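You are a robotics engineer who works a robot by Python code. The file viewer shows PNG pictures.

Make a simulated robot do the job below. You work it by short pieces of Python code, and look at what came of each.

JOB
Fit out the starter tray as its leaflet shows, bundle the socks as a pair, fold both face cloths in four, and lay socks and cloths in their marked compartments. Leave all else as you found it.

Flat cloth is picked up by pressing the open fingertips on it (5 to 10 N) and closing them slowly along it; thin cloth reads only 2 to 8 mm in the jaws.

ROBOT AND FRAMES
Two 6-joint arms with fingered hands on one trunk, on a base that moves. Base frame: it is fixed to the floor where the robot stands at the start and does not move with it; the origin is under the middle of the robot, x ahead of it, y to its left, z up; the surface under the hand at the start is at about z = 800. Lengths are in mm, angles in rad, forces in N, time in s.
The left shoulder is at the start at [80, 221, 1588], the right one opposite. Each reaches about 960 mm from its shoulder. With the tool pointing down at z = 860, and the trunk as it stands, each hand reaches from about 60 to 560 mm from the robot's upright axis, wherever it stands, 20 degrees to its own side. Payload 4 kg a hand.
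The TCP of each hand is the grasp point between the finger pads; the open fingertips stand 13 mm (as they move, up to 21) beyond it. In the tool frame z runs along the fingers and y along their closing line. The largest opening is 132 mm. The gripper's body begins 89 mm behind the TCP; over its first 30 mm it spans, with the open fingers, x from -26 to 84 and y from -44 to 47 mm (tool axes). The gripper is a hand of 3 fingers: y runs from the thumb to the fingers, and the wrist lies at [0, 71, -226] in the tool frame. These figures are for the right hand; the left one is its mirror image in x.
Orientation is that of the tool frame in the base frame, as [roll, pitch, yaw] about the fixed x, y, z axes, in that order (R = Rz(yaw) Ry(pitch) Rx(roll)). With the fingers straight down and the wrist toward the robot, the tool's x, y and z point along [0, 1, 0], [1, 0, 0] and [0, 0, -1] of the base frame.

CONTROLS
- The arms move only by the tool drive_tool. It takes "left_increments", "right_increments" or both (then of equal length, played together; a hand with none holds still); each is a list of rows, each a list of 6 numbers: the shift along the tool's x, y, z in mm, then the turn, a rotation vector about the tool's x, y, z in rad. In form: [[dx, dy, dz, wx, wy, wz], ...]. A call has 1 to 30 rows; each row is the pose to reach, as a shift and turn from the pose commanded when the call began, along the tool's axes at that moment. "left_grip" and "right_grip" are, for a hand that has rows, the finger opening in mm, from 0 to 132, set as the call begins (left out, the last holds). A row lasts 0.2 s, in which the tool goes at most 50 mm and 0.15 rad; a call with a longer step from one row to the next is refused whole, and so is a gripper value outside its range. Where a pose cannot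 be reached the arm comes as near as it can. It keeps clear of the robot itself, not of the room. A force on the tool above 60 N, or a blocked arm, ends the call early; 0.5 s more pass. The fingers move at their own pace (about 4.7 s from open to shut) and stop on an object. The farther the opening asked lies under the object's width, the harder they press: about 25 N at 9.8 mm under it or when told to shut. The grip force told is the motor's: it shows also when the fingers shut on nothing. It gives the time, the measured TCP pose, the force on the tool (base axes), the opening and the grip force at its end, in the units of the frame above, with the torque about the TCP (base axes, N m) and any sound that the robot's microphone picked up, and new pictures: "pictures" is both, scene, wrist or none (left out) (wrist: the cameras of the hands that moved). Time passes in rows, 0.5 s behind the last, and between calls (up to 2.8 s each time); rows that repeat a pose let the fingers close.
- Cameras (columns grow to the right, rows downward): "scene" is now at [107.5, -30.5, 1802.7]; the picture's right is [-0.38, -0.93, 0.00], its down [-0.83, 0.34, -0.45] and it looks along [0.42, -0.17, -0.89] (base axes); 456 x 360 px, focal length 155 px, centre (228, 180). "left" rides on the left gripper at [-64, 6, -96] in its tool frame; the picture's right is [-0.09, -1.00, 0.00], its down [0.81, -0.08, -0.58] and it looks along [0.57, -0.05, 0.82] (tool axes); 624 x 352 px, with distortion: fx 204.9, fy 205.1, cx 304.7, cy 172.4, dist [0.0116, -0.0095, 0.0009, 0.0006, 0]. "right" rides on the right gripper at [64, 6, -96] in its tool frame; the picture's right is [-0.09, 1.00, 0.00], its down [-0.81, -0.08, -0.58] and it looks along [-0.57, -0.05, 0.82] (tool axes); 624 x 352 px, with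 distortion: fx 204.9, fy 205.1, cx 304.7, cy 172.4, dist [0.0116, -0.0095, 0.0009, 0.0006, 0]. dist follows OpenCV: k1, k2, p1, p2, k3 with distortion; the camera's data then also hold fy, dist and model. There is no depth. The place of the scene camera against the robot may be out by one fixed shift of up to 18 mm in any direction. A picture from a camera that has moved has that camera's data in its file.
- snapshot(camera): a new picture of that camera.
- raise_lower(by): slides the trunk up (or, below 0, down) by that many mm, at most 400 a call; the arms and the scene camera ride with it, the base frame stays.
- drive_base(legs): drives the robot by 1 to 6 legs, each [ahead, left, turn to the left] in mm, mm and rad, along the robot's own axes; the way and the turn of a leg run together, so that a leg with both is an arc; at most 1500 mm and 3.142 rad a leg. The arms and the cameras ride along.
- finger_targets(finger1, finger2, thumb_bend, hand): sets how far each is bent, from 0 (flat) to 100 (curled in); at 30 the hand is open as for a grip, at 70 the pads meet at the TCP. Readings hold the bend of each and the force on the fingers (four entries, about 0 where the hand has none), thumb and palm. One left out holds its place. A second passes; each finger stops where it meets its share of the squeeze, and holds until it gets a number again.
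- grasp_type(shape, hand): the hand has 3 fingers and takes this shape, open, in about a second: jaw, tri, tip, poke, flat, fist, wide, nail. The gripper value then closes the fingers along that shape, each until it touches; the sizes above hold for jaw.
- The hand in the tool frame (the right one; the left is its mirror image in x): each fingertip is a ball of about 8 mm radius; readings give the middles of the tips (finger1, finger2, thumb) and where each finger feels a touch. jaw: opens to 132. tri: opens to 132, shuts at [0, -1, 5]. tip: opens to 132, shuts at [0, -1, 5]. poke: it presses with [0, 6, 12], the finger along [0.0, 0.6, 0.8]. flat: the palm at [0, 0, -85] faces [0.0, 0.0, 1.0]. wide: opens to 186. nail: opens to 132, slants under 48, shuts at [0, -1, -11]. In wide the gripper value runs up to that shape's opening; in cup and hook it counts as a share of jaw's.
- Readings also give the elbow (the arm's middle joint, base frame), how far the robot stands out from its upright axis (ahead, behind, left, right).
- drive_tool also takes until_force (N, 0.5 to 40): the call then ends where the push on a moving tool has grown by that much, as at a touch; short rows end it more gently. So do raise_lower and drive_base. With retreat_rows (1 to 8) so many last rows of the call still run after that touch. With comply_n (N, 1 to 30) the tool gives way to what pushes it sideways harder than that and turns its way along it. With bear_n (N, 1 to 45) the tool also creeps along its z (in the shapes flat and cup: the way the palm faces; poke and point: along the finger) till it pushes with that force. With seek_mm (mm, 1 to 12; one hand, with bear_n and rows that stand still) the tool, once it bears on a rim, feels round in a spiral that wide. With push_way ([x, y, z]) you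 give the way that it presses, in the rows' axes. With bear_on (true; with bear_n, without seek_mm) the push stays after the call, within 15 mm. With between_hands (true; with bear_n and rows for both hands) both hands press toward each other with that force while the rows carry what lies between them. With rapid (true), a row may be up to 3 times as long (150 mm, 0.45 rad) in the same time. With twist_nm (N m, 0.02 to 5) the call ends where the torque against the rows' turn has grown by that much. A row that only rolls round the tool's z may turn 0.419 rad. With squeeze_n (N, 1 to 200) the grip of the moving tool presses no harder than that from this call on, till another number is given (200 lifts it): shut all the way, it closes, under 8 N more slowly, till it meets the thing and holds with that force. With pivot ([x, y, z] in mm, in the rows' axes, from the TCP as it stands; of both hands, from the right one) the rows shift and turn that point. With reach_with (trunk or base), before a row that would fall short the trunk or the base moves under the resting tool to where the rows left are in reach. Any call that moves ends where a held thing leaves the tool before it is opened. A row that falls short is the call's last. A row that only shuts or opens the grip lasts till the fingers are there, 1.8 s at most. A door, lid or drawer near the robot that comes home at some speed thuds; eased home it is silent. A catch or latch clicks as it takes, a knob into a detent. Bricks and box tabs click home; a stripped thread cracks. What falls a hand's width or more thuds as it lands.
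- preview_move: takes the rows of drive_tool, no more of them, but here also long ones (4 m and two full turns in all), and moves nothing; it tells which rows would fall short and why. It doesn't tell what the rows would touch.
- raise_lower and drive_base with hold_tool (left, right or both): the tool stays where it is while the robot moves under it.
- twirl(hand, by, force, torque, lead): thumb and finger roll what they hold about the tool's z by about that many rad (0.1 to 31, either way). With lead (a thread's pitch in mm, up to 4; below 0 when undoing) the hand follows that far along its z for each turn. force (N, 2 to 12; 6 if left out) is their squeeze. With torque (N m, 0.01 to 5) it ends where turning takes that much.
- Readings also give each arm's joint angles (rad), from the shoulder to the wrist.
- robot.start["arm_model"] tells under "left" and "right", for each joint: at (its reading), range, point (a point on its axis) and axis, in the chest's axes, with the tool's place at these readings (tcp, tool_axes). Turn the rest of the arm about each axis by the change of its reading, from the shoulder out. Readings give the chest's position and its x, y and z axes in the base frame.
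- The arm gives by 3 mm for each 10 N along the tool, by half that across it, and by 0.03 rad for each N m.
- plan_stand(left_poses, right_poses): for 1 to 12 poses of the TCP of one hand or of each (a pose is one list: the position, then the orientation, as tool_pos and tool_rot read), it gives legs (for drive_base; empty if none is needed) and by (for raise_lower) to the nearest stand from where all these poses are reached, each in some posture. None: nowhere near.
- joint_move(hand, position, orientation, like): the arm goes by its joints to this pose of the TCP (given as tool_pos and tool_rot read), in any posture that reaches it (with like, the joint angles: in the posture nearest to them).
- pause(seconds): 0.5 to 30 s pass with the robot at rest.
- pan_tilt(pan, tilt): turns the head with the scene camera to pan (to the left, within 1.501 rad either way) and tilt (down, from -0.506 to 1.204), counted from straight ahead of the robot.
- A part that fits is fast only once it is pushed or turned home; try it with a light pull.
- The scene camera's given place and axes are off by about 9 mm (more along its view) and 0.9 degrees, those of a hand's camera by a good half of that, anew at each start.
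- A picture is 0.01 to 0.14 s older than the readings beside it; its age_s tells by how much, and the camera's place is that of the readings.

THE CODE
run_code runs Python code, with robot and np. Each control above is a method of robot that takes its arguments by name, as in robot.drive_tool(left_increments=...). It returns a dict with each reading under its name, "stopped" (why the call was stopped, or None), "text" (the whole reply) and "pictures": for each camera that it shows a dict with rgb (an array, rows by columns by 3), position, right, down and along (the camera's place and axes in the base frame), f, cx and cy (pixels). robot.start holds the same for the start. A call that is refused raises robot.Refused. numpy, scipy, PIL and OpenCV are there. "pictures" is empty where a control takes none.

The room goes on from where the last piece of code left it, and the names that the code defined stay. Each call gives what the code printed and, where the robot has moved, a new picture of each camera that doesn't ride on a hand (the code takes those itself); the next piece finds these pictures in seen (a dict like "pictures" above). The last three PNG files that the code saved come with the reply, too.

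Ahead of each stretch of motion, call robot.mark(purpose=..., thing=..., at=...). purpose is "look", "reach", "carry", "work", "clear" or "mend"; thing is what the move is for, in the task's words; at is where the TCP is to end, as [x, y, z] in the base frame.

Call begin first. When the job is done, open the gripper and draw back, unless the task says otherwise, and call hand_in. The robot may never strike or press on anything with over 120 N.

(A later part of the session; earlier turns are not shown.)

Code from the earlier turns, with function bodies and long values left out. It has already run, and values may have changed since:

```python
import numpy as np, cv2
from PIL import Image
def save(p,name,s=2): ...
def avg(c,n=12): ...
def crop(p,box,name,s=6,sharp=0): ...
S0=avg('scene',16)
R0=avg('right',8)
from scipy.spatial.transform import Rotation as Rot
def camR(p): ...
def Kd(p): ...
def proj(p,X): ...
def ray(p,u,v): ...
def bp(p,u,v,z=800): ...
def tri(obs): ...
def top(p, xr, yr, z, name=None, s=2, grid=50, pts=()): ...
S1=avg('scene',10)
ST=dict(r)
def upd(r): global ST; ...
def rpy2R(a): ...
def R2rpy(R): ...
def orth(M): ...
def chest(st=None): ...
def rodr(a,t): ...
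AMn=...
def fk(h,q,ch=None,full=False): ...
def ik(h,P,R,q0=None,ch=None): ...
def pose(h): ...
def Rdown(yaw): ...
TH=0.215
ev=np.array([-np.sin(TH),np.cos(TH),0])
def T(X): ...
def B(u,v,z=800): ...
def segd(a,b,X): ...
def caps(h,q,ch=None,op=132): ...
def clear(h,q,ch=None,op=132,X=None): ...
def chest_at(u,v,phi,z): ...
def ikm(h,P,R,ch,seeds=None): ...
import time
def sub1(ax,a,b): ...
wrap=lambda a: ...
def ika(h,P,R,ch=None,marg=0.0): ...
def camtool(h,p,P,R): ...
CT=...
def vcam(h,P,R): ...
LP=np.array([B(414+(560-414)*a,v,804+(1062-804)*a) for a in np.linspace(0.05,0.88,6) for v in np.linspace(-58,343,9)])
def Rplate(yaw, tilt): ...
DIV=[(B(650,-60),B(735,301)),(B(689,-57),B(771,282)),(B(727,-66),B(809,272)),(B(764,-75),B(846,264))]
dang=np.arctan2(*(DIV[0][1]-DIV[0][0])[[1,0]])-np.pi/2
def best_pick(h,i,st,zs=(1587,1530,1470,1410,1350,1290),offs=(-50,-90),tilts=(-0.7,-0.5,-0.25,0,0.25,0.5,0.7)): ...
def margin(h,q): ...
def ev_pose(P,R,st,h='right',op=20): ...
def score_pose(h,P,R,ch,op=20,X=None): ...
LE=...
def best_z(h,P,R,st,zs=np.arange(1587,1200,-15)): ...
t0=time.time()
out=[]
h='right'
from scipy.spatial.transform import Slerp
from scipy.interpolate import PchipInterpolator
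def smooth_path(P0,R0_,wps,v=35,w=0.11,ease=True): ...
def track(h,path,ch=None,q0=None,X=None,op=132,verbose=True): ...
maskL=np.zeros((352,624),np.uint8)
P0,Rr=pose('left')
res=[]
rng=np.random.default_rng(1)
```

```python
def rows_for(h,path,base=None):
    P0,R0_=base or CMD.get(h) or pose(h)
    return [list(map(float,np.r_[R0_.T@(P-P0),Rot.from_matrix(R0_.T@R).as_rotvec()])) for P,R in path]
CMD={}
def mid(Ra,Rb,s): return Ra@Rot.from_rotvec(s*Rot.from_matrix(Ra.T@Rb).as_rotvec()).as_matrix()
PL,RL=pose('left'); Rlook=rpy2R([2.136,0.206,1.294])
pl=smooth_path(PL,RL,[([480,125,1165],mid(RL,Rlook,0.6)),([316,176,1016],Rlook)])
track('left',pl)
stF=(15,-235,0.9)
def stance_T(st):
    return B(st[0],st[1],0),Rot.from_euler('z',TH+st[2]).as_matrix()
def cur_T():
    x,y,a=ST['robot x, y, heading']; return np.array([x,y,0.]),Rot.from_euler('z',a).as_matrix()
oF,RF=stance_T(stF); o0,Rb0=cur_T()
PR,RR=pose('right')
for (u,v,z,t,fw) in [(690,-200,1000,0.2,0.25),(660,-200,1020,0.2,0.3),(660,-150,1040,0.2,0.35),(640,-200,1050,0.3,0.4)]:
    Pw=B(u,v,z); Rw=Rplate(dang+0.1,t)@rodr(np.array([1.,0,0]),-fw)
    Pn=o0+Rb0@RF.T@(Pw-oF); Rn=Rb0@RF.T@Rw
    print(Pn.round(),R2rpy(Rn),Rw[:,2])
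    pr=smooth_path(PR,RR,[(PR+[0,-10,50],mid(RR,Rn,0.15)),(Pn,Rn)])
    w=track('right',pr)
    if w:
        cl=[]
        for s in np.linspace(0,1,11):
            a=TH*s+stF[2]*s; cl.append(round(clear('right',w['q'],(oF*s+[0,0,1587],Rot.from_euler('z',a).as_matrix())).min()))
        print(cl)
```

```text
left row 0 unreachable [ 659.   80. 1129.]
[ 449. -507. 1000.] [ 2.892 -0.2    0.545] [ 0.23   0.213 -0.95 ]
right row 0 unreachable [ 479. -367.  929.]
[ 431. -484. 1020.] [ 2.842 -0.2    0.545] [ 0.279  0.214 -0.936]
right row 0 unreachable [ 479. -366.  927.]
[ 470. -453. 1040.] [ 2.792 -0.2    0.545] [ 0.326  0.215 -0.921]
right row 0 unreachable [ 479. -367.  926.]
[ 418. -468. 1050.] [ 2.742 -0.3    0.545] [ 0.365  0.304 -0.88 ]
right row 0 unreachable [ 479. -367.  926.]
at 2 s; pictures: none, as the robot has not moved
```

```python
Rx=lambda a:rodr(np.array([1.,0,0]),a); Ry=lambda a:rodr(np.array([0,1.,0]),a); Rz=lambda a:rodr(np.array([0,0,1.]),a)
for f1,f2 in [(0.35,0.7),(0.45,0.8),(0.55,0.9)]:
    pl=smooth_path(PL,RL,[([630,85,1135],RL@Rx(-f1)),([480,125,1160],mid(RL@Rx(-f2),Rlook,0.5)),([316,176,1016],Rlook)])
    track('left',pl)
for (u,v,z,t,fw) in [(690,-200,1000,0.2,0.35),(660,-200,1020,0.2,0.4),(660,-150,1040,0.2,0.45),(680,-150,1020,0.2,0.4)]:
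    Pw=B(u,v,z); Rw=Rplate(dang+0.1,t)@Rx(-fw)
    Pn=o0+Rb0@RF.T@(Pw-oF); Rn=Rb0@RF.T@Rw
    print(Pn.round(),R2rpy(Rn),Rw[:,2])
    pr=smooth_path(PR,RR,[(PR+[0,-10,45],RR@Rx(-0.2)),(Pn,Rn)])
    w=track('right',pr)
    if w:
        cl=[]
        for s in np.linspace(0,1,11):
            a=TH*s+stF[2]*s; cl.append(round(clear('right',w['q'],(oF*s+[0,0,1587],Rot.from_euler('z',a).as_matrix())).min()))
        print(cl)
```

```text
left row 0 unreachable [ 673.   76. 1121.]
left row 0 unreachable [ 676.   75. 1120.]
left row 0 unreachable [ 677.   75. 1119.]
[ 449. -507. 1000.] [ 2.792 -0.2    0.545] [ 0.326  0.215 -0.921]
right row 0 unreachable [ 479. -366.  923.]
[ 431. -484. 1020.] [ 2.742 -0.2    0.545] [ 0.373  0.215 -0.903]
right row 0 unreachable [ 479. -366.  922.]
[ 470. -453. 1040.] [ 2.692 -0.2    0.545] [ 0.418  0.215 -0.882]
right row 0 unreachable [ 479. -366.  922.]
[ 482. -468. 1020.] [ 2.742 -0.2    0.545] [ 0.373  0.215 -0.903]
right row 0 unreachable [ 479. -366.  922.]
at 2 s; pictures: none, as the robot has not moved
```

```python
print((RL@Rx(-0.3))[:,2], RL[:,2])
for a in (-0.1,0,0.1): print(a,ika('left',PL,RL@Rx(a),None,-0.5),ika('right',PR,RR@Rx(a),None,-0.5))
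for dz in (10,20): print(ika('right',PR+[0,0,dz],RR,None,-0.5))
```

```text
[ 0.297  0.    -0.955] [ 0.002  0.    -1.   ]
-0.1 [array([-0.222,  1.337,  0.   , -0.234, -3.017,  1.687, -2.942]), array([-0.222,  1.337,  0.   , -0.234,  0.125, -1.687,  0.199]), array([-0.222,  0.912,  0.   ,  0.657, -2.993,  2.15 , -2.875]), array([-0.222,  0.912,  0.   ,  0.657,  0.148, -2.149,  0.266])] [array([0.31 , 0.28 , 0.   , 1.109, 2.956, 1.961, 2.811]), array([ 0.31 ,  0.28 ,  0.   ,  1.109, -0.185, -1.96 , -0.331])]
0 [] [array([0.295, 0.362, 0.   , 0.971, 2.935, 2.003, 2.824]), array([ 0.295,  0.362,  0.   ,  0.971, -0.206, -2.002, -0.318])]
0.1 [] [array([ 0.283,  1.012,  0.   , -0.369,  2.939,  1.426,  2.97 ]), array([ 0.283,  1.012,  0.   , -0.369, -0.202, -1.426, -0.172]), array([0.283, 0.459, 0.   , 0.791, 2.919, 2.02 , 2.842]), array([ 0.283,  0.459,  0.   ,  0.791, -0.223, -2.02 , -0.299])]
[array([0.295, 0.349, 0.   , 1.02 , 2.931, 2.039, 2.816]), array([ 0.295,  0.349,  0.   ,  1.02 , -0.21 , -2.039, -0.326])]
[array([0.295, 0.339, 0.   , 1.066, 2.927, 2.073, 2.807]), array([ 0.295,  0.339,  0.   ,  1.066, -0.214, -2.073, -0.334])]
at 2 s; pictures: none, as the robot has not moved
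```

```python
def score_pose(h,P,R,ch,op=20,X=None):
    best=-9; bq=None
    for q in ika(h,P,R,ch,-0.3):
        if q[5]>0: continue
        rg=AMn[h]['rg']; mg=np.minimum(q-rg[:,0],rg[:,1]-q)
        s=min(clear(h,q,ch,op,X).min()/35,mg[5]/0.12,(q[3]-0.21)/0.35,mg[0]/0.15,mg[6]/0.12,mg[4]/0.15,mg[1]/0.1)
        if s>best: best=s; bq=q
    return best,bq
t0=time.time(); out=[]
for h,sts in (('right',[(30,v,p) for p in(0.3,0.6,0.9,1.2,1.5) for v in(-300,-200,-100,0,100)]),('left',[(30,v,p) for p in(-0.6,-0.9,-1.2,-1.5) for v in(-400,-300,-200,-100,0)])):
  for st in sts:
    for far,t in [(1,0),(1,0.25),(1,0.5),(1,0.75),(0,0),(0,0.2),(0,-0.2)]:
      for off in ((-90,) if far else (-30,60)):
        a,b=DIV[0]; d=(b-a)/np.linalg.norm(b-a); P=(a+b)/2+off*d; P[2]=848
        s1=best_z(h,P,Rplate(dang+(0 if far else np.pi),t),st); s2=best_z(h,B(704,-303+off,838),Rplate(TH+(0 if far else np.pi),t),st)
        out.append((h,st,far,t,off,round(float(s1[0]),2),int(s1[2]),round(float(s2[0]),2),int(s2[2])))
for far in (1,0):
    o=sorted([a for a in out if a[2]==far],key=lambda a:-min(a[5],a[7]))
    for a in o[:8]: print(a)
    o=sorted([a for a in out if a[2]==far],key=lambda a:-a[5])
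    print('pick only')
    for a in o[:5]: print(a)
    print()
print(time.time()-t0)
print('trolley',[T(bp(R0,a/2,b/2,0)).round() for a,b in [(470,476),(400,410),(205,425),(552,700),(625,700)]])
```

```text
('right', (30, -300, 0.9), 1, 0.25, -90, 1.1, 1467, 1.04, 1527)
('right', (30, -300, 1.2), 1, 0.25, -90, 1.11, 1527, 1.02, 1527)
('left', (30, -200, -1.2), 1, 0, -90, 1.02, 1557, 1.14, 1512)
('right', (30, -200, 1.2), 1, 0, -90, 0.97, 1542, 1.17, 1512)
('left', (30, -300, -1.2), 1, 0.25, -90, 0.97, 1542, 1.0, 1527)
('left', (30, -300, -0.9), 1, 0, -90, 0.95, 1527, 1.1, 1512)
('left', (30, -200, -0.9), 1, 0, -90, 0.95, 1572, 0.93, 1467)
('right', (30, -100, 1.2), 1, 0, -90, 1.06, 1572, 0.9, 1467)
pick only
('right', (30, -300, 0.9), 1, 0.75, -90, 2.61, 1407, 0.21, 1467)
('right', (30, -300, 0.6), 1, 0.75, -90, 2.5, 1317, -0.38, 1437)
('left', (30, -400, -0.9), 1, 0.75, -90, 2.3, 1437, -0.82, 1437)
('right', (30, -200, 0.6), 1, 0.75, -90, 2.27, 1407, -0.51, 1407)
('right', (30, -300, 0.3), 1, 0.75, -90, 2.16, 1212, 0.16, 1392)

('left', (30, 0, -1.2), 0, 0.2, 60, 0.71, 1212, 1.58, 1587)
('right', (30, 100, 0.6), 0, 0.2, 60, 0.7, 1572, 1.97, 1572)
('right', (30, 0, 1.2), 0, 0.2, 60, 0.7, 1212, 1.21, 1527)
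('right', (30, 0, 0.9), 0, 0.2, 60, 0.69, 1572, 2.14, 1587)
('left', (30, 0, -0.9), 0, 0.2, 60, 0.69, 1212, 1.27, 1572)
('right', (30, 100, 0.9), 0, 0.2, 60, 0.67, 1212, 1.58, 1587)
('left', (30, -200, -0.9), 0, 0.2, 60, 0.67, 1542, 1.11, 1212)
('left', (30, -100, -0.9), 0, 0.2, 60, 0.67, 1212, 1.83, 1587)
pick only
('right', (30, 100, 1.2), 0, 0.2, 60, 0.72, 1212, -0.04, 1437)
('left', (30, 0, -1.2), 0, 0.2, 60, 0.71, 1212, 1.58, 1587)
('right', (30, 100, 0.6), 0, 0.2, 60, 0.7, 1572, 1.97, 1572)
('right', (30, 0, 1.2), 0, 0.2, 60, 0.7, 1212, 1.21, 1527)
('right', (30, 0, 0.9), 0, 0.2, 60, 0.69, 1572, 2.14, 1587)

12.531261920928955
trolley [array([ -499., -1488.,     0.]), array([ -553., -1106.,     0.]), array([-1238.,  -962.,     0.]), array([-1195., -4021.,     0.]), array([ -673., -4184.,     0.])]
at 2 s; pictures: none, as the robot has not moved
```

```python
def jpath(h,qs,v=38,w=0.11,ch=None,q0=None,end=None):
    q0=np.array(ST[h+'_joint angles'] if q0 is None else q0,float); Q=np.array([q0]+list(qs))
    t=np.r_[0,np.cumsum(np.linalg.norm(np.diff(Q,axis=0),axis=1))]
    f=PchipInterpolator(t,Q); s=np.linspace(0,t[-1],200); F=[fk(h,f(a),ch) for a in s]
    c=np.r_[0,np.cumsum([max(np.linalg.norm(F[i+1][0]-F[i][0])/v,Rot.from_matrix(F[i][1].T@F[i+1][1]).magnitude()/w,np.abs(f(s[i+1])-f(s[i])).max()/0.16) for i in range(199)])]
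    n=int(np.ceil(c[-1])); wts=np.ones(n+1); wts[0]=0.55; wts[-1]=0.45
    ss=np.interp(np.cumsum(wts)/wts.sum()*c[-1],c,s)
    return [fk(h,f(a),ch) for a in ss]
def pickq(h,P,R,ch=None,near=None):
    s=[q for q in ika(h,np.array(P,float),R,ch,0.0) if q[5]<0 and q[3]>0.21]
    near=np.array(ST[h+'_joint angles'] if near is None else near)
    return min(s,key=lambda a:np.abs(a-near).sum()) if s else None
qL=pickq('left',[316,176,1016],Rlook); print(qL)
q0=np.array(ST['left_joint angles'])
qm=0.5*(q0+qL); qm[3]+=0.25; qm[1]-=0.05; qm[5]=-1.75
pl=jpath('left',[qm,qL]); w=track('left',pl[1:]); print(np.array([p for p,_ in pl]).round())
stF=(25,-255,0.97); oF,RF=stance_T(stF)
for (u,v,z,t,fw) in [(690,-200,1000,0.25,0.55),(660,-200,1020,0.25,0.7),(690,-150,980,0.25,0.4),(690,-200,960,0.25,0.35)]:
    Pw=B(u,v,z); Rw=Rplate(dang+0.1,t)@Rx(-fw)
    Pn=o0+Rb0@RF.T@(Pw-oF); Rn=Rb0@RF.T@Rw
    q=pickq('right',Pn,Rn); print(Pn.round(),q)
    if q is not None:
        print([round(clear('right',q,(oF*s+[0,0,1587],Rot.from_euler('z',(TH+stF[2])*s).as_matrix())).min()) for s in np.linspace(0,1,11)])
```

```text
[ 0.316 -0.746  0.     2.152  0.353 -1.273 -0.642]
left 15 rows {'clear': -33.21, 'marg': 0.02, 'jump': 0.24} end q [ 0.32 -0.75  0.    2.15  0.35 -1.27 -0.64]
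[[ 680.   80. 1107.]
 [ 685.   90. 1084.]
 [ 684.  102. 1060.]
 [ 677.  114. 1038.]
 [ 664.  128. 1016.]
 [ 643.  142.  997.]
 [ 614.  155.  980.]
 [ 580.  166.  969.]
 [ 544.  174.  961.]
 [ 507.  180.  958.]
 [ 470.  183.  960.]
 [ 434.  185.  966.]
 [ 398.  184.  976.]
 [ 363.  182.  990.]
 [ 330.  178. 1007.]
 [ 316.  176. 1016.]]
[ 424. -518. 1000.] [ 0.794 -0.003  0.     1.712  0.287 -1.772  0.332]
[483, 453, 416, 376, 337, 298, 259, 220, 181, 142, 104]
[ 407. -493. 1020.] [ 0.739 -0.162  0.     1.901  0.234 -1.646  0.386]
[463, 426, 388, 349, 311, 273, 234, 196, 158, 121, 85]
[ 465. -489.  980.] [ 0.706  0.113  0.     1.536  0.349 -1.827  0.412]
[446, 416, 385, 351, 311, 272, 233, 194, 156, 119, 86]
[ 424. -518.  960.] [ 0.831  0.12   0.     1.472  0.334 -1.861  0.274]
[474, 446, 417, 386, 351, 311, 271, 232, 192, 151, 112]
at 2 s; pictures: none, as the robot has not moved
```

```python
for wp in ([([660,90,1150],0.55,0.0),([540,120,1155],0.85,0.4),([410,155,1105],1.0,0.8)],[([660,90,1150],0.65,0.0),([540,120,1160],0.95,0.4),([410,155,1105],1.05,0.8)]):
    qs=[pickq('left',p,mid(RL@Rx(-a),Rlook,s*0.6)) for p,a,s in wp]; print(qs)
    if all(q is not None for q in qs):
        pl=jpath('left',qs+[qL]); w=track('left',pl[1:]); print(np.array([p for p,_ in pl]).round())
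Pw=B(690,-190,970); Rw=Rplate(dang+0.1,0.25)@Rx(-0.4)
Pn=o0+Rb0@RF.T@(Pw-oF); Rn=Rb0@RF.T@Rw
qR=pickq('right',Pn,Rn); qR1=pickq('right',PR+[0,-15,35],RR@Rx(-0.3)); print(qR1,qR)
pr=jpath('right',[qR1,qR]); track('right',pr); print(np.array([p for p,_ in pr]).round())
def pad(a,n): return a+[a[-1]]*(n-len(a))
n=max(len(pl),len(pr))
print(robot.preview_move(left_increments=rows_for('left',pad(pl,n)),right_increments=rows_for('right',pad(pr,n)))['text'])
```

```text
[None, array([-0.243, -0.028,  0.   ,  2.131,  0.02 , -1.912,  0.193]), array([-0.153, -0.53 ,  0.   ,  2.332,  0.089, -1.501,  0.043])]
[None, array([-0.253, -0.071,  0.   ,  2.16 , -0.   , -1.823,  0.195]), array([-0.156, -0.546,  0.   ,  2.329,  0.085, -1.456,  0.043])]
[ 0.376  0.138  0.     1.419 -0.151 -1.928 -0.403] [ 0.799  0.091  0.     1.534  0.329 -1.835  0.313]
right 15 rows {'clear': 318.25, 'marg': 0.01, 'jump': 0.15} end q [ 0.8   0.09  0.    1.53  0.33 -1.83  0.31]
[[ 478. -363.  913.]
 [ 479. -366.  923.]
 [ 479. -373.  937.]
 [ 480. -388.  947.]
 [ 480. -403.  952.]
 [ 479. -417.  956.]
 [ 476. -431.  959.]
 [ 473. -443.  962.]
 [ 469. -455.  964.]
 [ 464. -467.  966.]
 [ 458. -478.  967.]
 [ 451. -489.  968.]
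 [ 444. -499.  969.]
 [ 436. -508.  970.]
 [ 432. -512.  970.]]
left hand would fall short: row 2, 3, 4, 5, 6, 7, 8, 9, 10, 11, 12, 13, 14, 15, 16 (row 2: joint 3 at its end (1 is at the shoulder); short by 25.0 mm and 0.087 rad; no clear posture reaches the last pose from here; it does with the base 100.0 mm ahead and 0.0 to the left; it does with the tool turned by [0.07, 0.244, -0.052] rad about the base axes; with reach_with the robot looks for a place from which the rows are in reach)
left fingertips at the last pose, as now bent (base frame): [[354.0, 166.0, 1078.0], [361.0, 189.0, 1073.0], [273.0, 175.0, 953.0]]
right fingertips at the last pose, as now bent (base frame): [[467.0, -571.0, 998.0], [447.0, -581.0, 992.0], [407.0, -447.0, 939.0]]
at 2 s; pictures: scene
```

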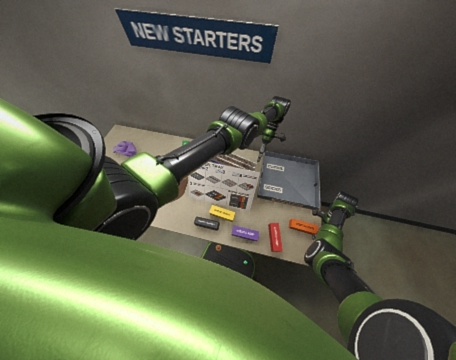

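```python
LOG=[]
def brief(r,hs=('left','right')):
    s='t=%.1f stopped=%s chest z=%.0f'%(r['time'],r['stopped'],r['chest position'][2])
    for h in hs: s+='\n %s pos %s rpy %s F %s M %s w %.1f gf %.1f q %s'%(h,np.array(r[h+'_tool_pos']),np.array(r[h+'_tool_rot']),np.array(r[h+'_force']),np.array(r[h+'_moment']),r[h+'_grip_width'],r[h+'_grasp_force'],np.array(r[h+'_joint angles']).round(2))
    known=('left_','right_','time','trunk travel','robot x','stands out','chest','head pan')
    ex=[l for l in r['text'].split('\n') if l.strip() and not l.startswith(known)]
    if ex: s+='\n >> '+' | '.join(ex)
    print(s)
def run(left=None,right=None,lg=None,rg=None,quiet=False,**kw):
    paths={h:p for h,p in(('left',left),('right',right)) if p}
    n=max(len(p) for p in paths.values()); paths={h:pad(list(p),n) for h,p in paths.items()}
    for k in range(0,n,30):
        a=dict(kw)
        for h,p in paths.items(): a[h+'_increments']=rows_for(h,p[k:k+30])
        if k==0:
            if lg is not None: a['left_grip']=lg
            if rg is not None: a['right_grip']=rg
        r=upd(robot.drive_tool(**a)); LOG.append(r)
        for h,p in paths.items():
            tgt=p[min(k+29,n-1)]; P,R=pose(h)
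            ok=r['stopped'] is None and not any(x in kw for x in('bear_n','comply_n','seek_mm')) and np.linalg.norm(P-tgt[0])<8
            CMD[h]=tgt if ok else None
        if r['stopped']: break
    if not quiet: brief(r,tuple(paths))
    return r
robot.mark(purpose='reach',thing='blue divider',at=[float(x) for x in Pn])
r=run(right=pr)
R1=avg('right',6); save(R1,'a.png',2)
S2=avg('scene',6); crop(S2,(260,140,400,330),'b.png',6)
```

```text
t=5.8 stopped=None chest z=1587
 right pos [ 430.5 -510.7  971.3] rpy [ 2.743 -0.249  0.472] F [ 0.7 -0.7  0.1] M [0.14 0.1  0.  ] w 131.8 gf 0.0 q [ 0.8   0.08  0.    1.56  0.33 -1.84  0.32]
 >> right joints allow a turn about the tool's z of: [2.443, -3.316]
at 6 s; pictures: scene, a.png, b.png
```

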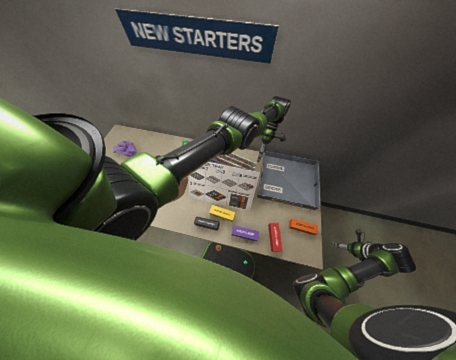

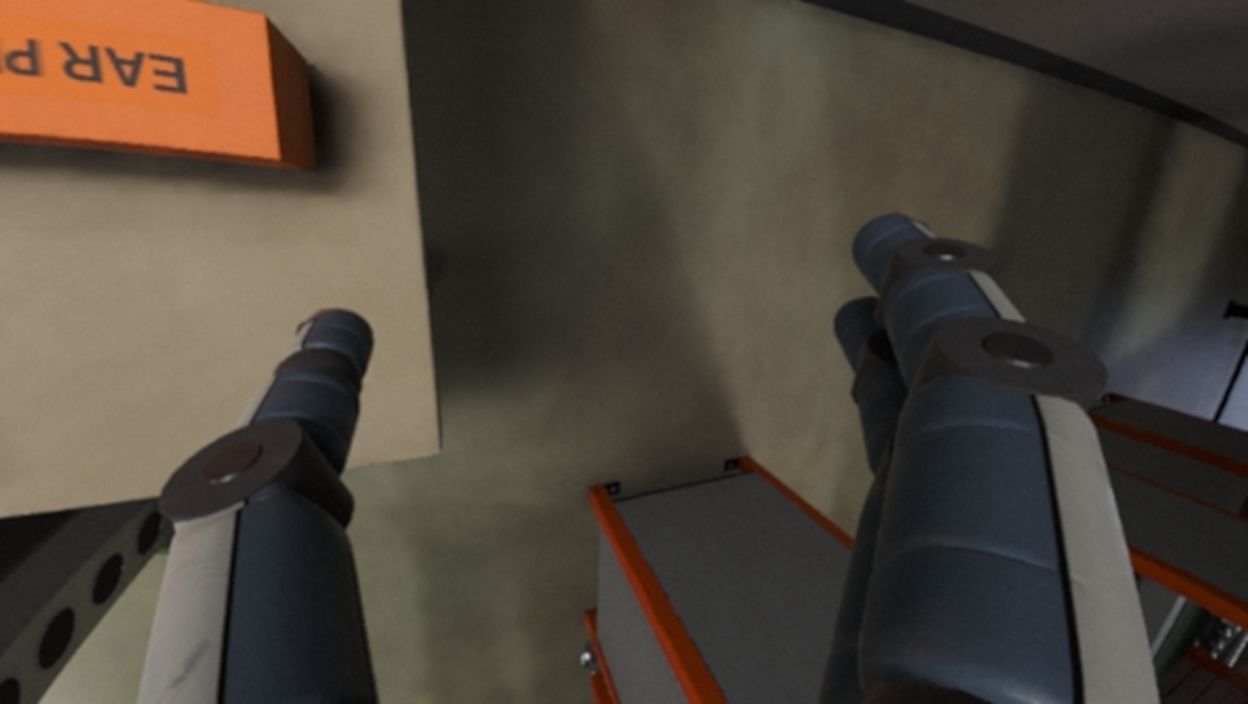

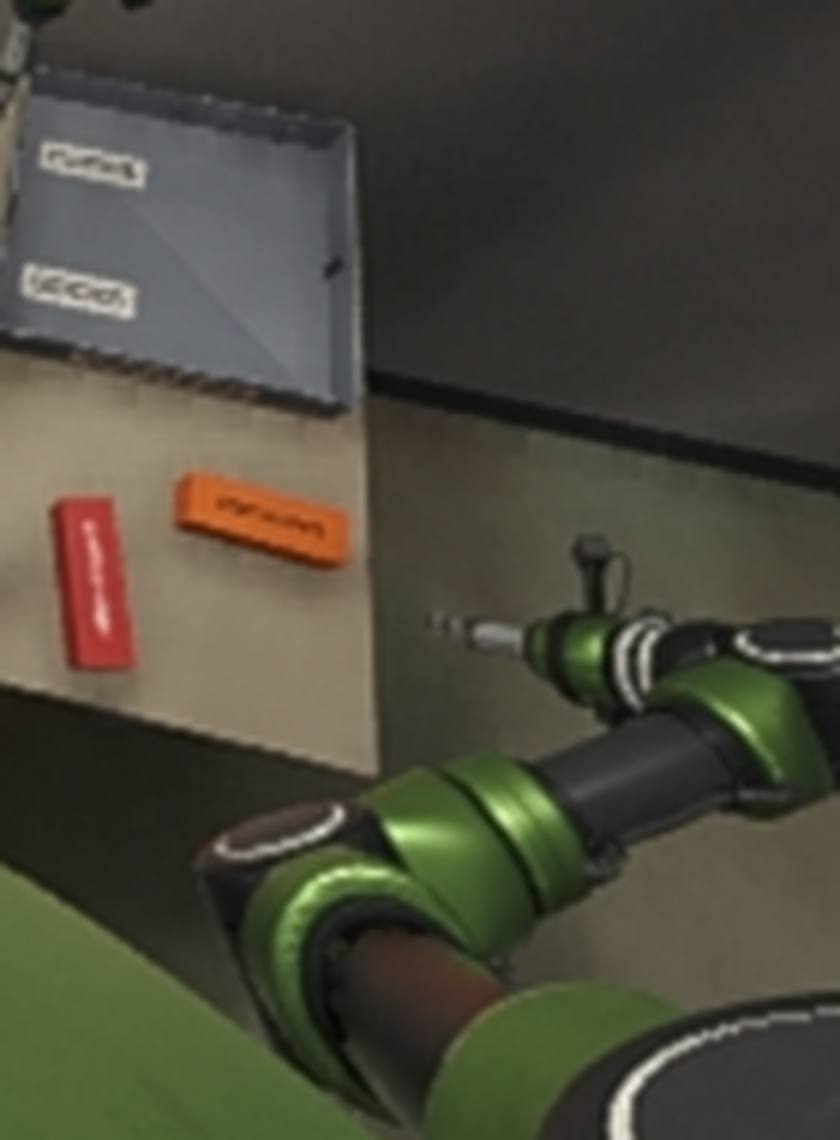

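```python
g=dict(R1); g['rgb']=(255*(R1['rgb']/255.)**0.5).astype(np.uint8)
crop(g,(0,0,400,352),'a.png',3)
print('leg?',T(bp(R1,217,131,0)),'corner',T(bp(R1,220,226,800)),T(bp(R1,200,0,800)),T(bp(R1,0,258,800)))
print('orange',tri([(R1,140,80),(R0,281,169)]),tri([(R1,133,8),(R0,335,158)]))
print('cart',[T(bp(R1,a/2,b/2,0)).round() for a,b in[(600,488),(742,460)]])
```

```text
leg? [ 231.398 -512.54     0.   ] corner [ 183.359 -535.955  800.   ] [ 445.8   -532.266  800.   ] [ 178.928 -316.511  800.   ]
orange (array([ 455.155, -397.809,  853.888]), [array([-0.,  0.]), array([0., 0.])]) (array([ 503.815, -389.845,  856.213]), [array([-0.4,  2.1]), array([1.7, 0.2])])
cart [array([-487., -968.,    0.]), array([ -479., -1530.,     0.])]
at 6 s; pictures: a.png
```

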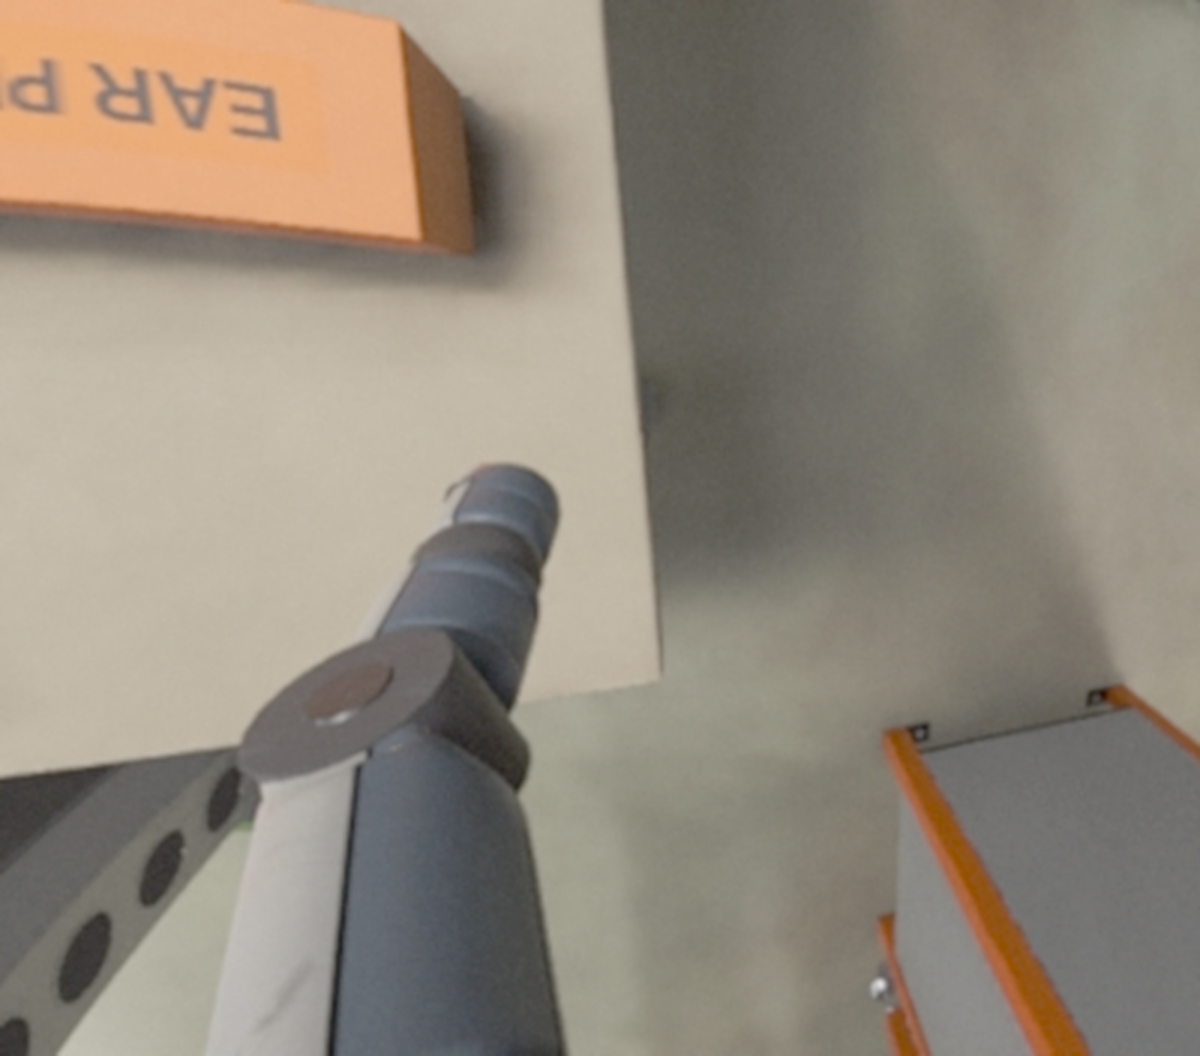

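```python
for a,b in [(0,290),(0,325),(22,351),(80,270),(40,257)]:
    d=ray(R1,a,b); c=R1['position']; print((a,b),[(c+d*(y-c[1])/d[1]).round() for y in(-100,-150,-200)])
def leg_to(u,v,phi):
    o,Rb=cur_T(); a0=ST['robot x, y, heading'][2]; th=TH+phi-a0
    d=(Rb.T@(B(u,v,0)-o))[:2]
    if abs(th)>1e-3:
        V=np.array([[np.sin(th),-(1-np.cos(th))],[1-np.cos(th),np.sin(th)]])/th; d=np.linalg.solve(V,d)
    return [float(d[0]),float(d[1]),float(th)]
print(leg_to(*stF))
```

```text
(0, 290) [array([ -13., -100.,  565.]), array([  50., -150.,  635.]), array([ 114., -200.,  705.])]
(0, 325) [array([ -92., -100.,  580.]), array([ -18., -150.,  648.]), array([  57., -200.,  716.])]
(22, 351) [array([-229., -100.,  531.]), array([-135., -150.,  606.]), array([ -42., -200.,  681.])]
(80, 270) [array([-204., -100.,  269.]), array([-114., -150.,  380.]), array([ -24., -200.,  491.])]
(40, 257) [array([ -20., -100.,  446.]), array([  44., -150.,  532.]), array([ 109., -200.,  619.])]
[-74.10937929880126, -258.82514481901126, 1.1800000000000002]
at 6 s; pictures: none, as the robot has not moved
```

```python
robot.mark(purpose='reach',thing='blue divider',at=[float(x) for x in Pw])
r=upd(robot.drive_base(legs=[leg_to(*stF)])); CMD={}
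brief(r); print(ST['robot x, y, heading'],T(np.r_[ST['robot x, y, heading'][:2],0]))
r=upd(robot.pan_tilt(pan=-0.75,tilt=1.05))
S3=avg('scene',8); R2=avg('right',8); L1=avg('left',8)
save(S3,'a.png',3); save(R2,'b.png',2); save(L1,'c.png',2)
```

```text
t=9.0 stopped=None chest z=1587
 left pos [ 264.9  413.8 1118.2] rpy [3.14  0.    2.752] F [-0.3  0.6 -0.4] M [-0.1  -0.03  0.02] w 131.8 gf 0.1 q [-0.21  1.13  0.    0.2   0.15 -2.01  0.23]
 right pos [713.5 -37.  971.2] rpy [ 2.743 -0.247  1.652] F [1.1 0.9 0.3] M [-0.13  0.2  -0.01] w 131.8 gf 0.0 q [ 0.8   0.08  0.    1.56  0.33 -1.85  0.32]
[73.9, -243.2, 1.179] [  20.312 -253.367    0.   ]
at 11 s; pictures: scene, a.png, b.png, c.png
```

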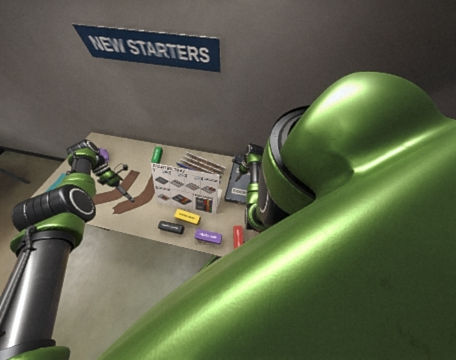

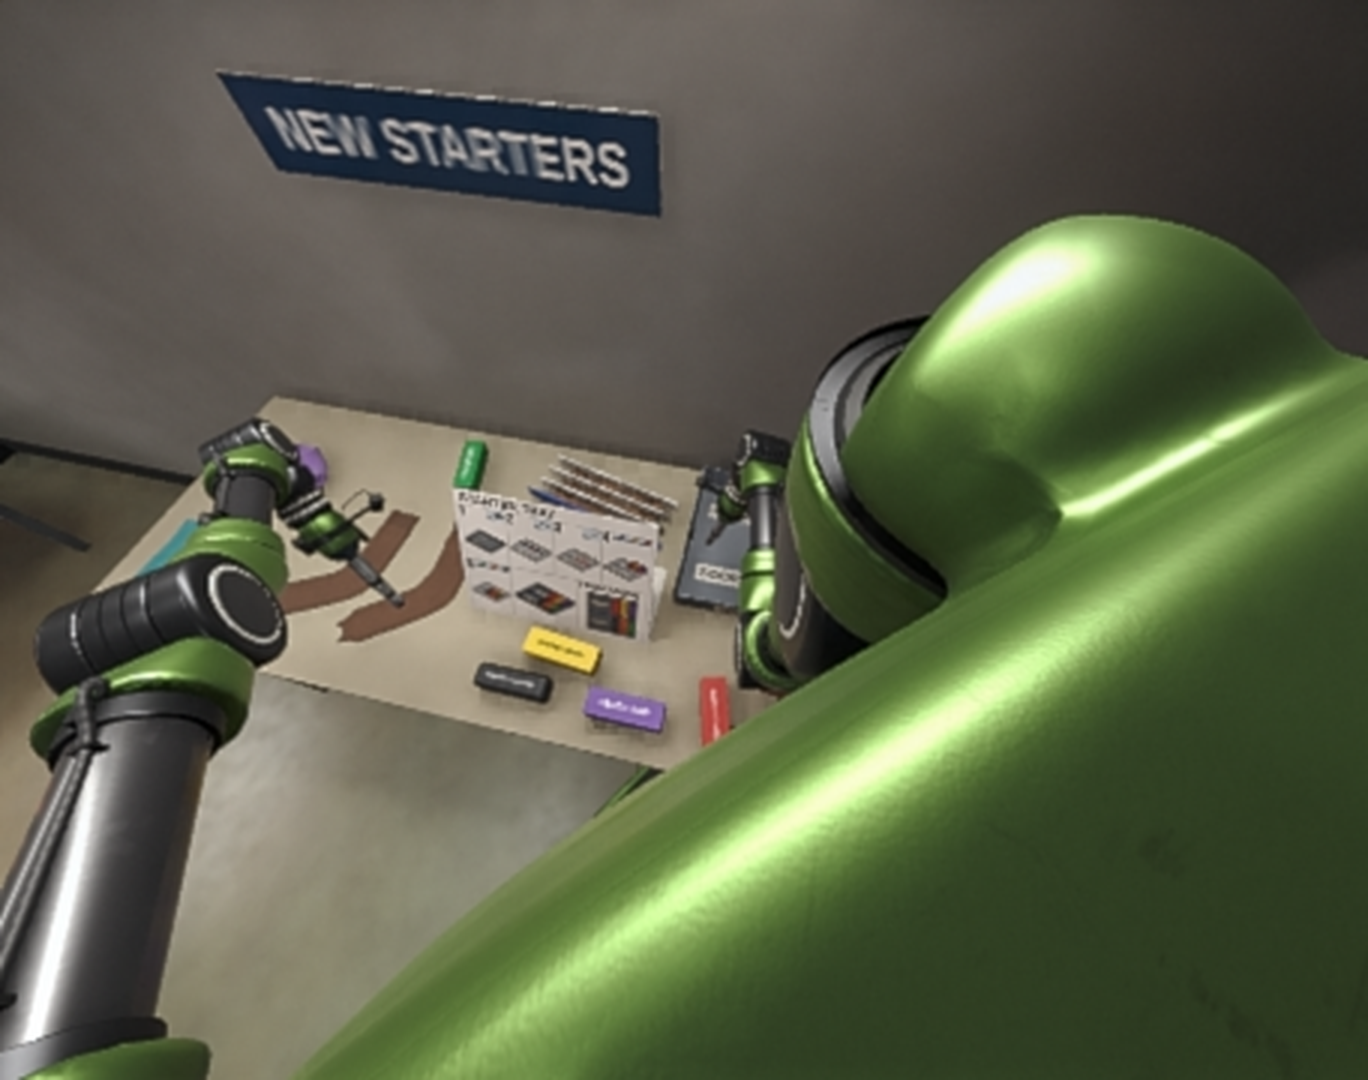

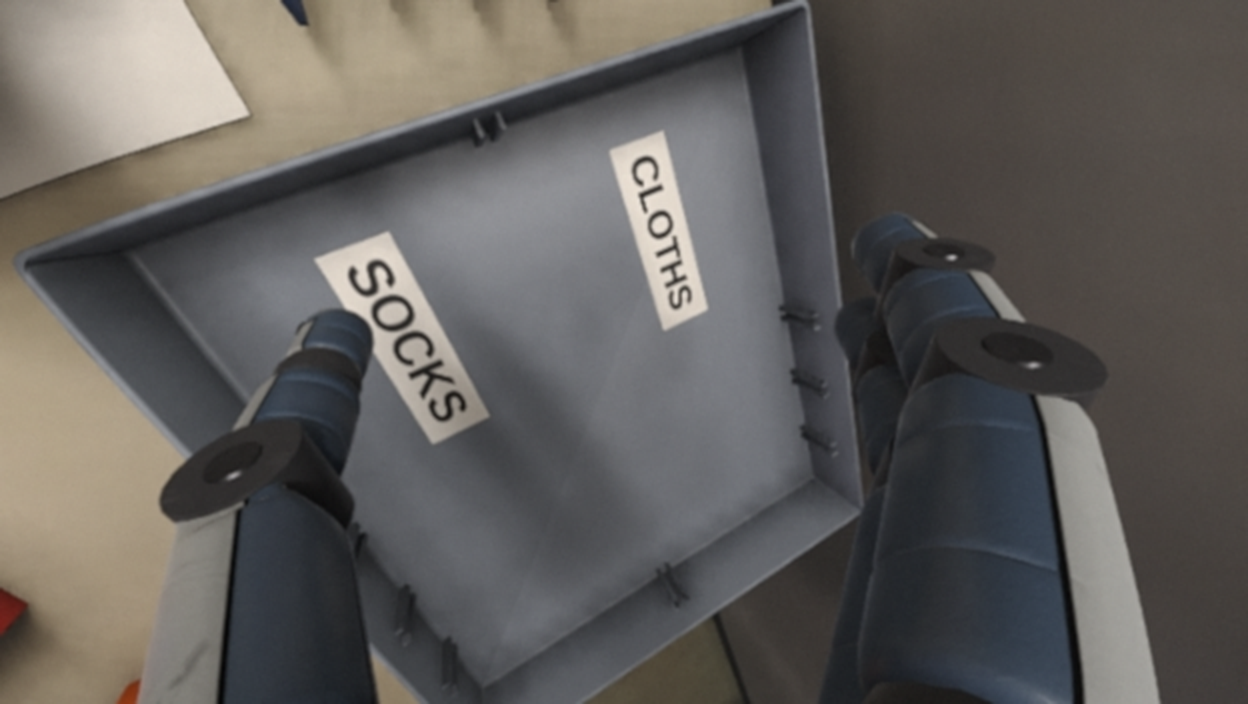

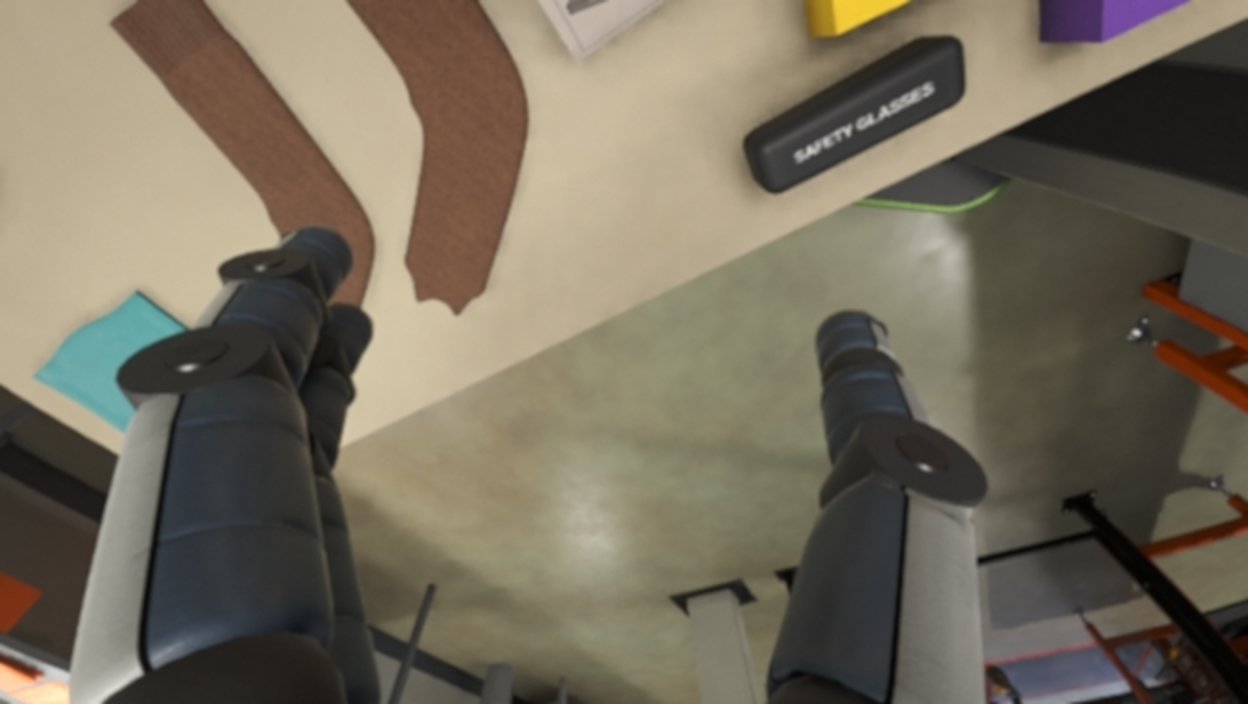

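```python
PL,RL=pose('left'); qL0=np.array(ST['left_joint angles']); res=[]; rng=np.random.default_rng(2)
for i in range(60000):
    C=B(rng.uniform(220,400),rng.uniform(50,300),rng.uniform(960,1150))
    al=B(485,143,930)+rng.normal(0,70,3)-C; al/=np.linalg.norm(al)
    x=np.cross(al,rng.normal(size=3)); x/=np.linalg.norm(x); M=np.c_[x,np.cross(al,x),al]
    R=M@CT['left'][1].T; P=C-R@CT['left'][0]
    uv=proj(vcam('left',P,R),LP)
    if not np.all((uv[:,0]>0)&(uv[:,0]<623)&(uv[:,1]>0)&(uv[:,1]<351)): continue
    if maskL[uv[:,1].astype(int),uv[:,0].astype(int)].sum()>2: continue
    g=uv.reshape(6,9,2); resn=min(np.linalg.norm(np.diff(g,axis=0),axis=2).min()/49,np.linalg.norm(np.diff(g,axis=1),axis=2).min()/50)
    if resn<0.55: continue
    for q in ika('left',P,R,marg=0.05):
        if q[5]<0 and q[3]>0.3: res.append((resn,P,R,q,Rot.from_matrix(RL.T@R).magnitude()))
res.sort(key=lambda a:-a[0]+0.05*a[4])
for a in res[:12]: print(round(a[0],2),a[1].round(),R2rpy(a[2]),a[3],round(a[4],2),fk('left',a[3],full=True)[2][5].round(),round(clear('left',a[3]).min()))
```

```text
0.74 [ 315.  220. 1003.] [-2.044  0.283 -0.773] [-0.716 -0.131  0.     1.298 -2.715 -0.672 -0.69 ] 2.67 [ 161.   45. 1042.] 130
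0.66 [ 300.  197. 1021.] [1.898 0.552 1.402] [-0.133  0.199  0.     1.225  0.704 -1.704 -1.065] 1.56 [ 124.  301. 1140.] 152
0.65 [303. 179. 986.] [1.839 0.299 1.333] [-0.168  0.12   0.     1.23   0.669 -1.45  -1.277] 1.71 [ 118.  262. 1108.] 135
0.64 [ 327.  169. 1008.] [1.93  0.296 1.383] [-0.257  0.103  0.     1.368  0.588 -1.499 -1.086] 1.64 [ 151.  245. 1147.] 133
0.64 [ 285.  246. 1008.] [1.746 0.442 1.224] [-0.035  0.392  0.     0.839  0.729 -1.603 -1.45 ] 1.76 [ 104.  361. 1106.] 150
0.62 [ 336.  157. 1042.] [2.084 0.388 1.358] [-0.316  0.173  0.     1.44   0.507 -1.755 -0.949] 1.56 [ 192.  255. 1202.] 133
0.62 [ 308.  259. 1027.] [2.263 0.219 1.109] [-0.225  0.445  0.     1.103  0.214 -1.735 -1.384] 1.73 [ 212.  354. 1220.] 127
0.67 [ 283.  216. 1006.] [-2.124  0.158 -0.779] [-0.654 -0.231  0.     1.46  -2.667 -0.539 -0.609] 2.73 [ 128.   47. 1064.] 160
0.61 [ 285.  203. 1022.] [2.051 0.379 1.365] [-0.154  0.183  0.     1.356  0.501 -1.742 -1.123] 1.57 [ 133.  298. 1177.] 160
0.61 [328. 163. 987.] [2.004 0.176 1.385] [-0.31   0.073  0.     1.393  0.473 -1.407 -1.084] 1.64 [ 161.  223. 1143.] 123
0.61 [ 305.  223. 1018.] [2.027 0.325 1.113] [-0.174  0.376  0.     1.069  0.453 -1.709 -1.394] 1.77 [ 174.  345. 1172.] 141
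0.6 [ 323.  208. 1047.] [2.19  0.262 1.274] [-0.274  0.278  0.     1.379  0.339 -1.798 -1.119] 1.61 [ 200.  297. 1229.] 135
at 11 s; pictures: none, as the robot has not moved
```

```python
Rlook=rpy2R([1.93,0.296,1.383]); Plook=np.array([327,169,1008.])
qL=pickq('left',Plook,Rlook)
pl=jpath('left',[qL]); w=track('left',pl[1:]); print(np.array([p for p,_ in pl]).round())
print(robot.preview_move(left_increments=rows_for('left',pl))['text'])
```

```text
left 16 rows {'clear': 54.98, 'marg': 0.04, 'jump': 0.12} end q [-0.26  0.1   0.    1.37  0.59 -1.5  -1.09]
[[ 270.  408. 1109.]
 [ 283.  401. 1089.]
 [ 296.  393. 1071.]
 [ 307.  383. 1055.]
 [ 317.  372. 1041.]
 [ 326.  360. 1029.]
 [ 333.  347. 1018.]
 [ 339.  332. 1010.]
 [ 343.  316. 1003.]
 [ 346.  299.  998.]
 [ 347.  281.  995.]
 [ 347.  262.  994.]
 [ 345.  243.  994.]
 [ 341.  222.  996.]
 [ 337.  201. 1000.]
 [ 330.  179. 1005.]
 [ 327.  169. 1008.]]
left hand would fall short: row 3, 4, 5, 6, 7, 8, 9, 10, 11, 12, 13, 14, 15, 16, 17 (row 3: joint 3 at its end (1 is at the shoulder); short by 23.0 mm and 0.105 rad; another posture of the arm reaches the last pose; with reach_with the robot looks for a place from which the rows are in reach)
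left fingertips at the last pose, as now bent (base frame): [[357.0, 168.0, 1078.0], [361.0, 191.0, 1071.0], [299.0, 150.0, 941.0]]
at 11 s; pictures: scene
```

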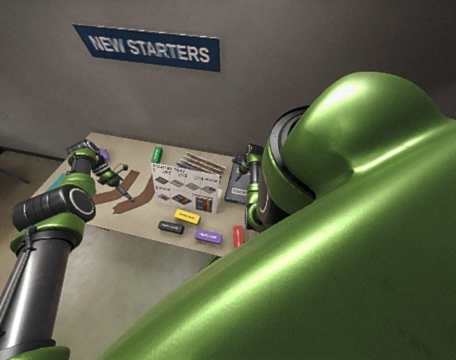

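```python
fl=lambda a:[float(x) for x in a]
robot.mark(purpose='look',thing='leaflet',at=fl(Plook))
r=upd(robot.joint_move(hand='left',position=fl(Plook),orientation=fl(R2rpy(Rlook)),like=fl(qL))); CMD['left']=None
brief(r)
L2=avg('left',12); save(L2,'a.png',2)
def plane_view(p,O,ex,ey,w,h,s,name,sharp=0.8):
    xs=(np.arange(int(w*s))+.5)/s; ys=(np.arange(int(h*s))+.5)/s; X,Y=np.meshgrid(xs,ys)
    uv=proj(p,O+X.reshape(-1,1)*ex+Y.reshape(-1,1)*ey); uv=np.nan_to_num(uv,nan=-99).astype(np.float32)-0.5
    a=cv2.remap(p['rgb'],uv[:,0].reshape(X.shape),uv[:,1].reshape(X.shape),cv2.INTER_LANCZOS4).astype(float)
    b=cv2.GaussianBlur(a,(0,0),s*1.3); a=np.clip(a+sharp*(a-b),0,255).astype(np.uint8); Image.fromarray(a).save(name); return a
dn=B(414,0,804)-B(560,0,1062); dn/=np.linalg.norm(dn)
plane_view(L2,B(560,370,1062)-15*dn,-ev,dn,455,325,3.3,'b.png',1.2);
```

```text
t=14.4 stopped=None chest z=1587
 left pos [ 326.6  169.  1007.9] rpy [1.934 0.299 1.389] F [-1.2  2.   1.7] M [-0.1   0.03 -0.24] w 131.8 gf 0.0 q [-0.26  0.09  0.    1.39  0.59 -1.51 -1.08]
 right pos [712.9 -36.5 971.4] rpy [ 2.743 -0.249  1.655] F [0.8 1.  0. ] M [-0.12  0.13 -0.02] w 131.8 gf 0.0 q [ 0.8   0.08  0.    1.56  0.33 -1.85  0.32]
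at 14 s; pictures: scene, a.png, b.png
```

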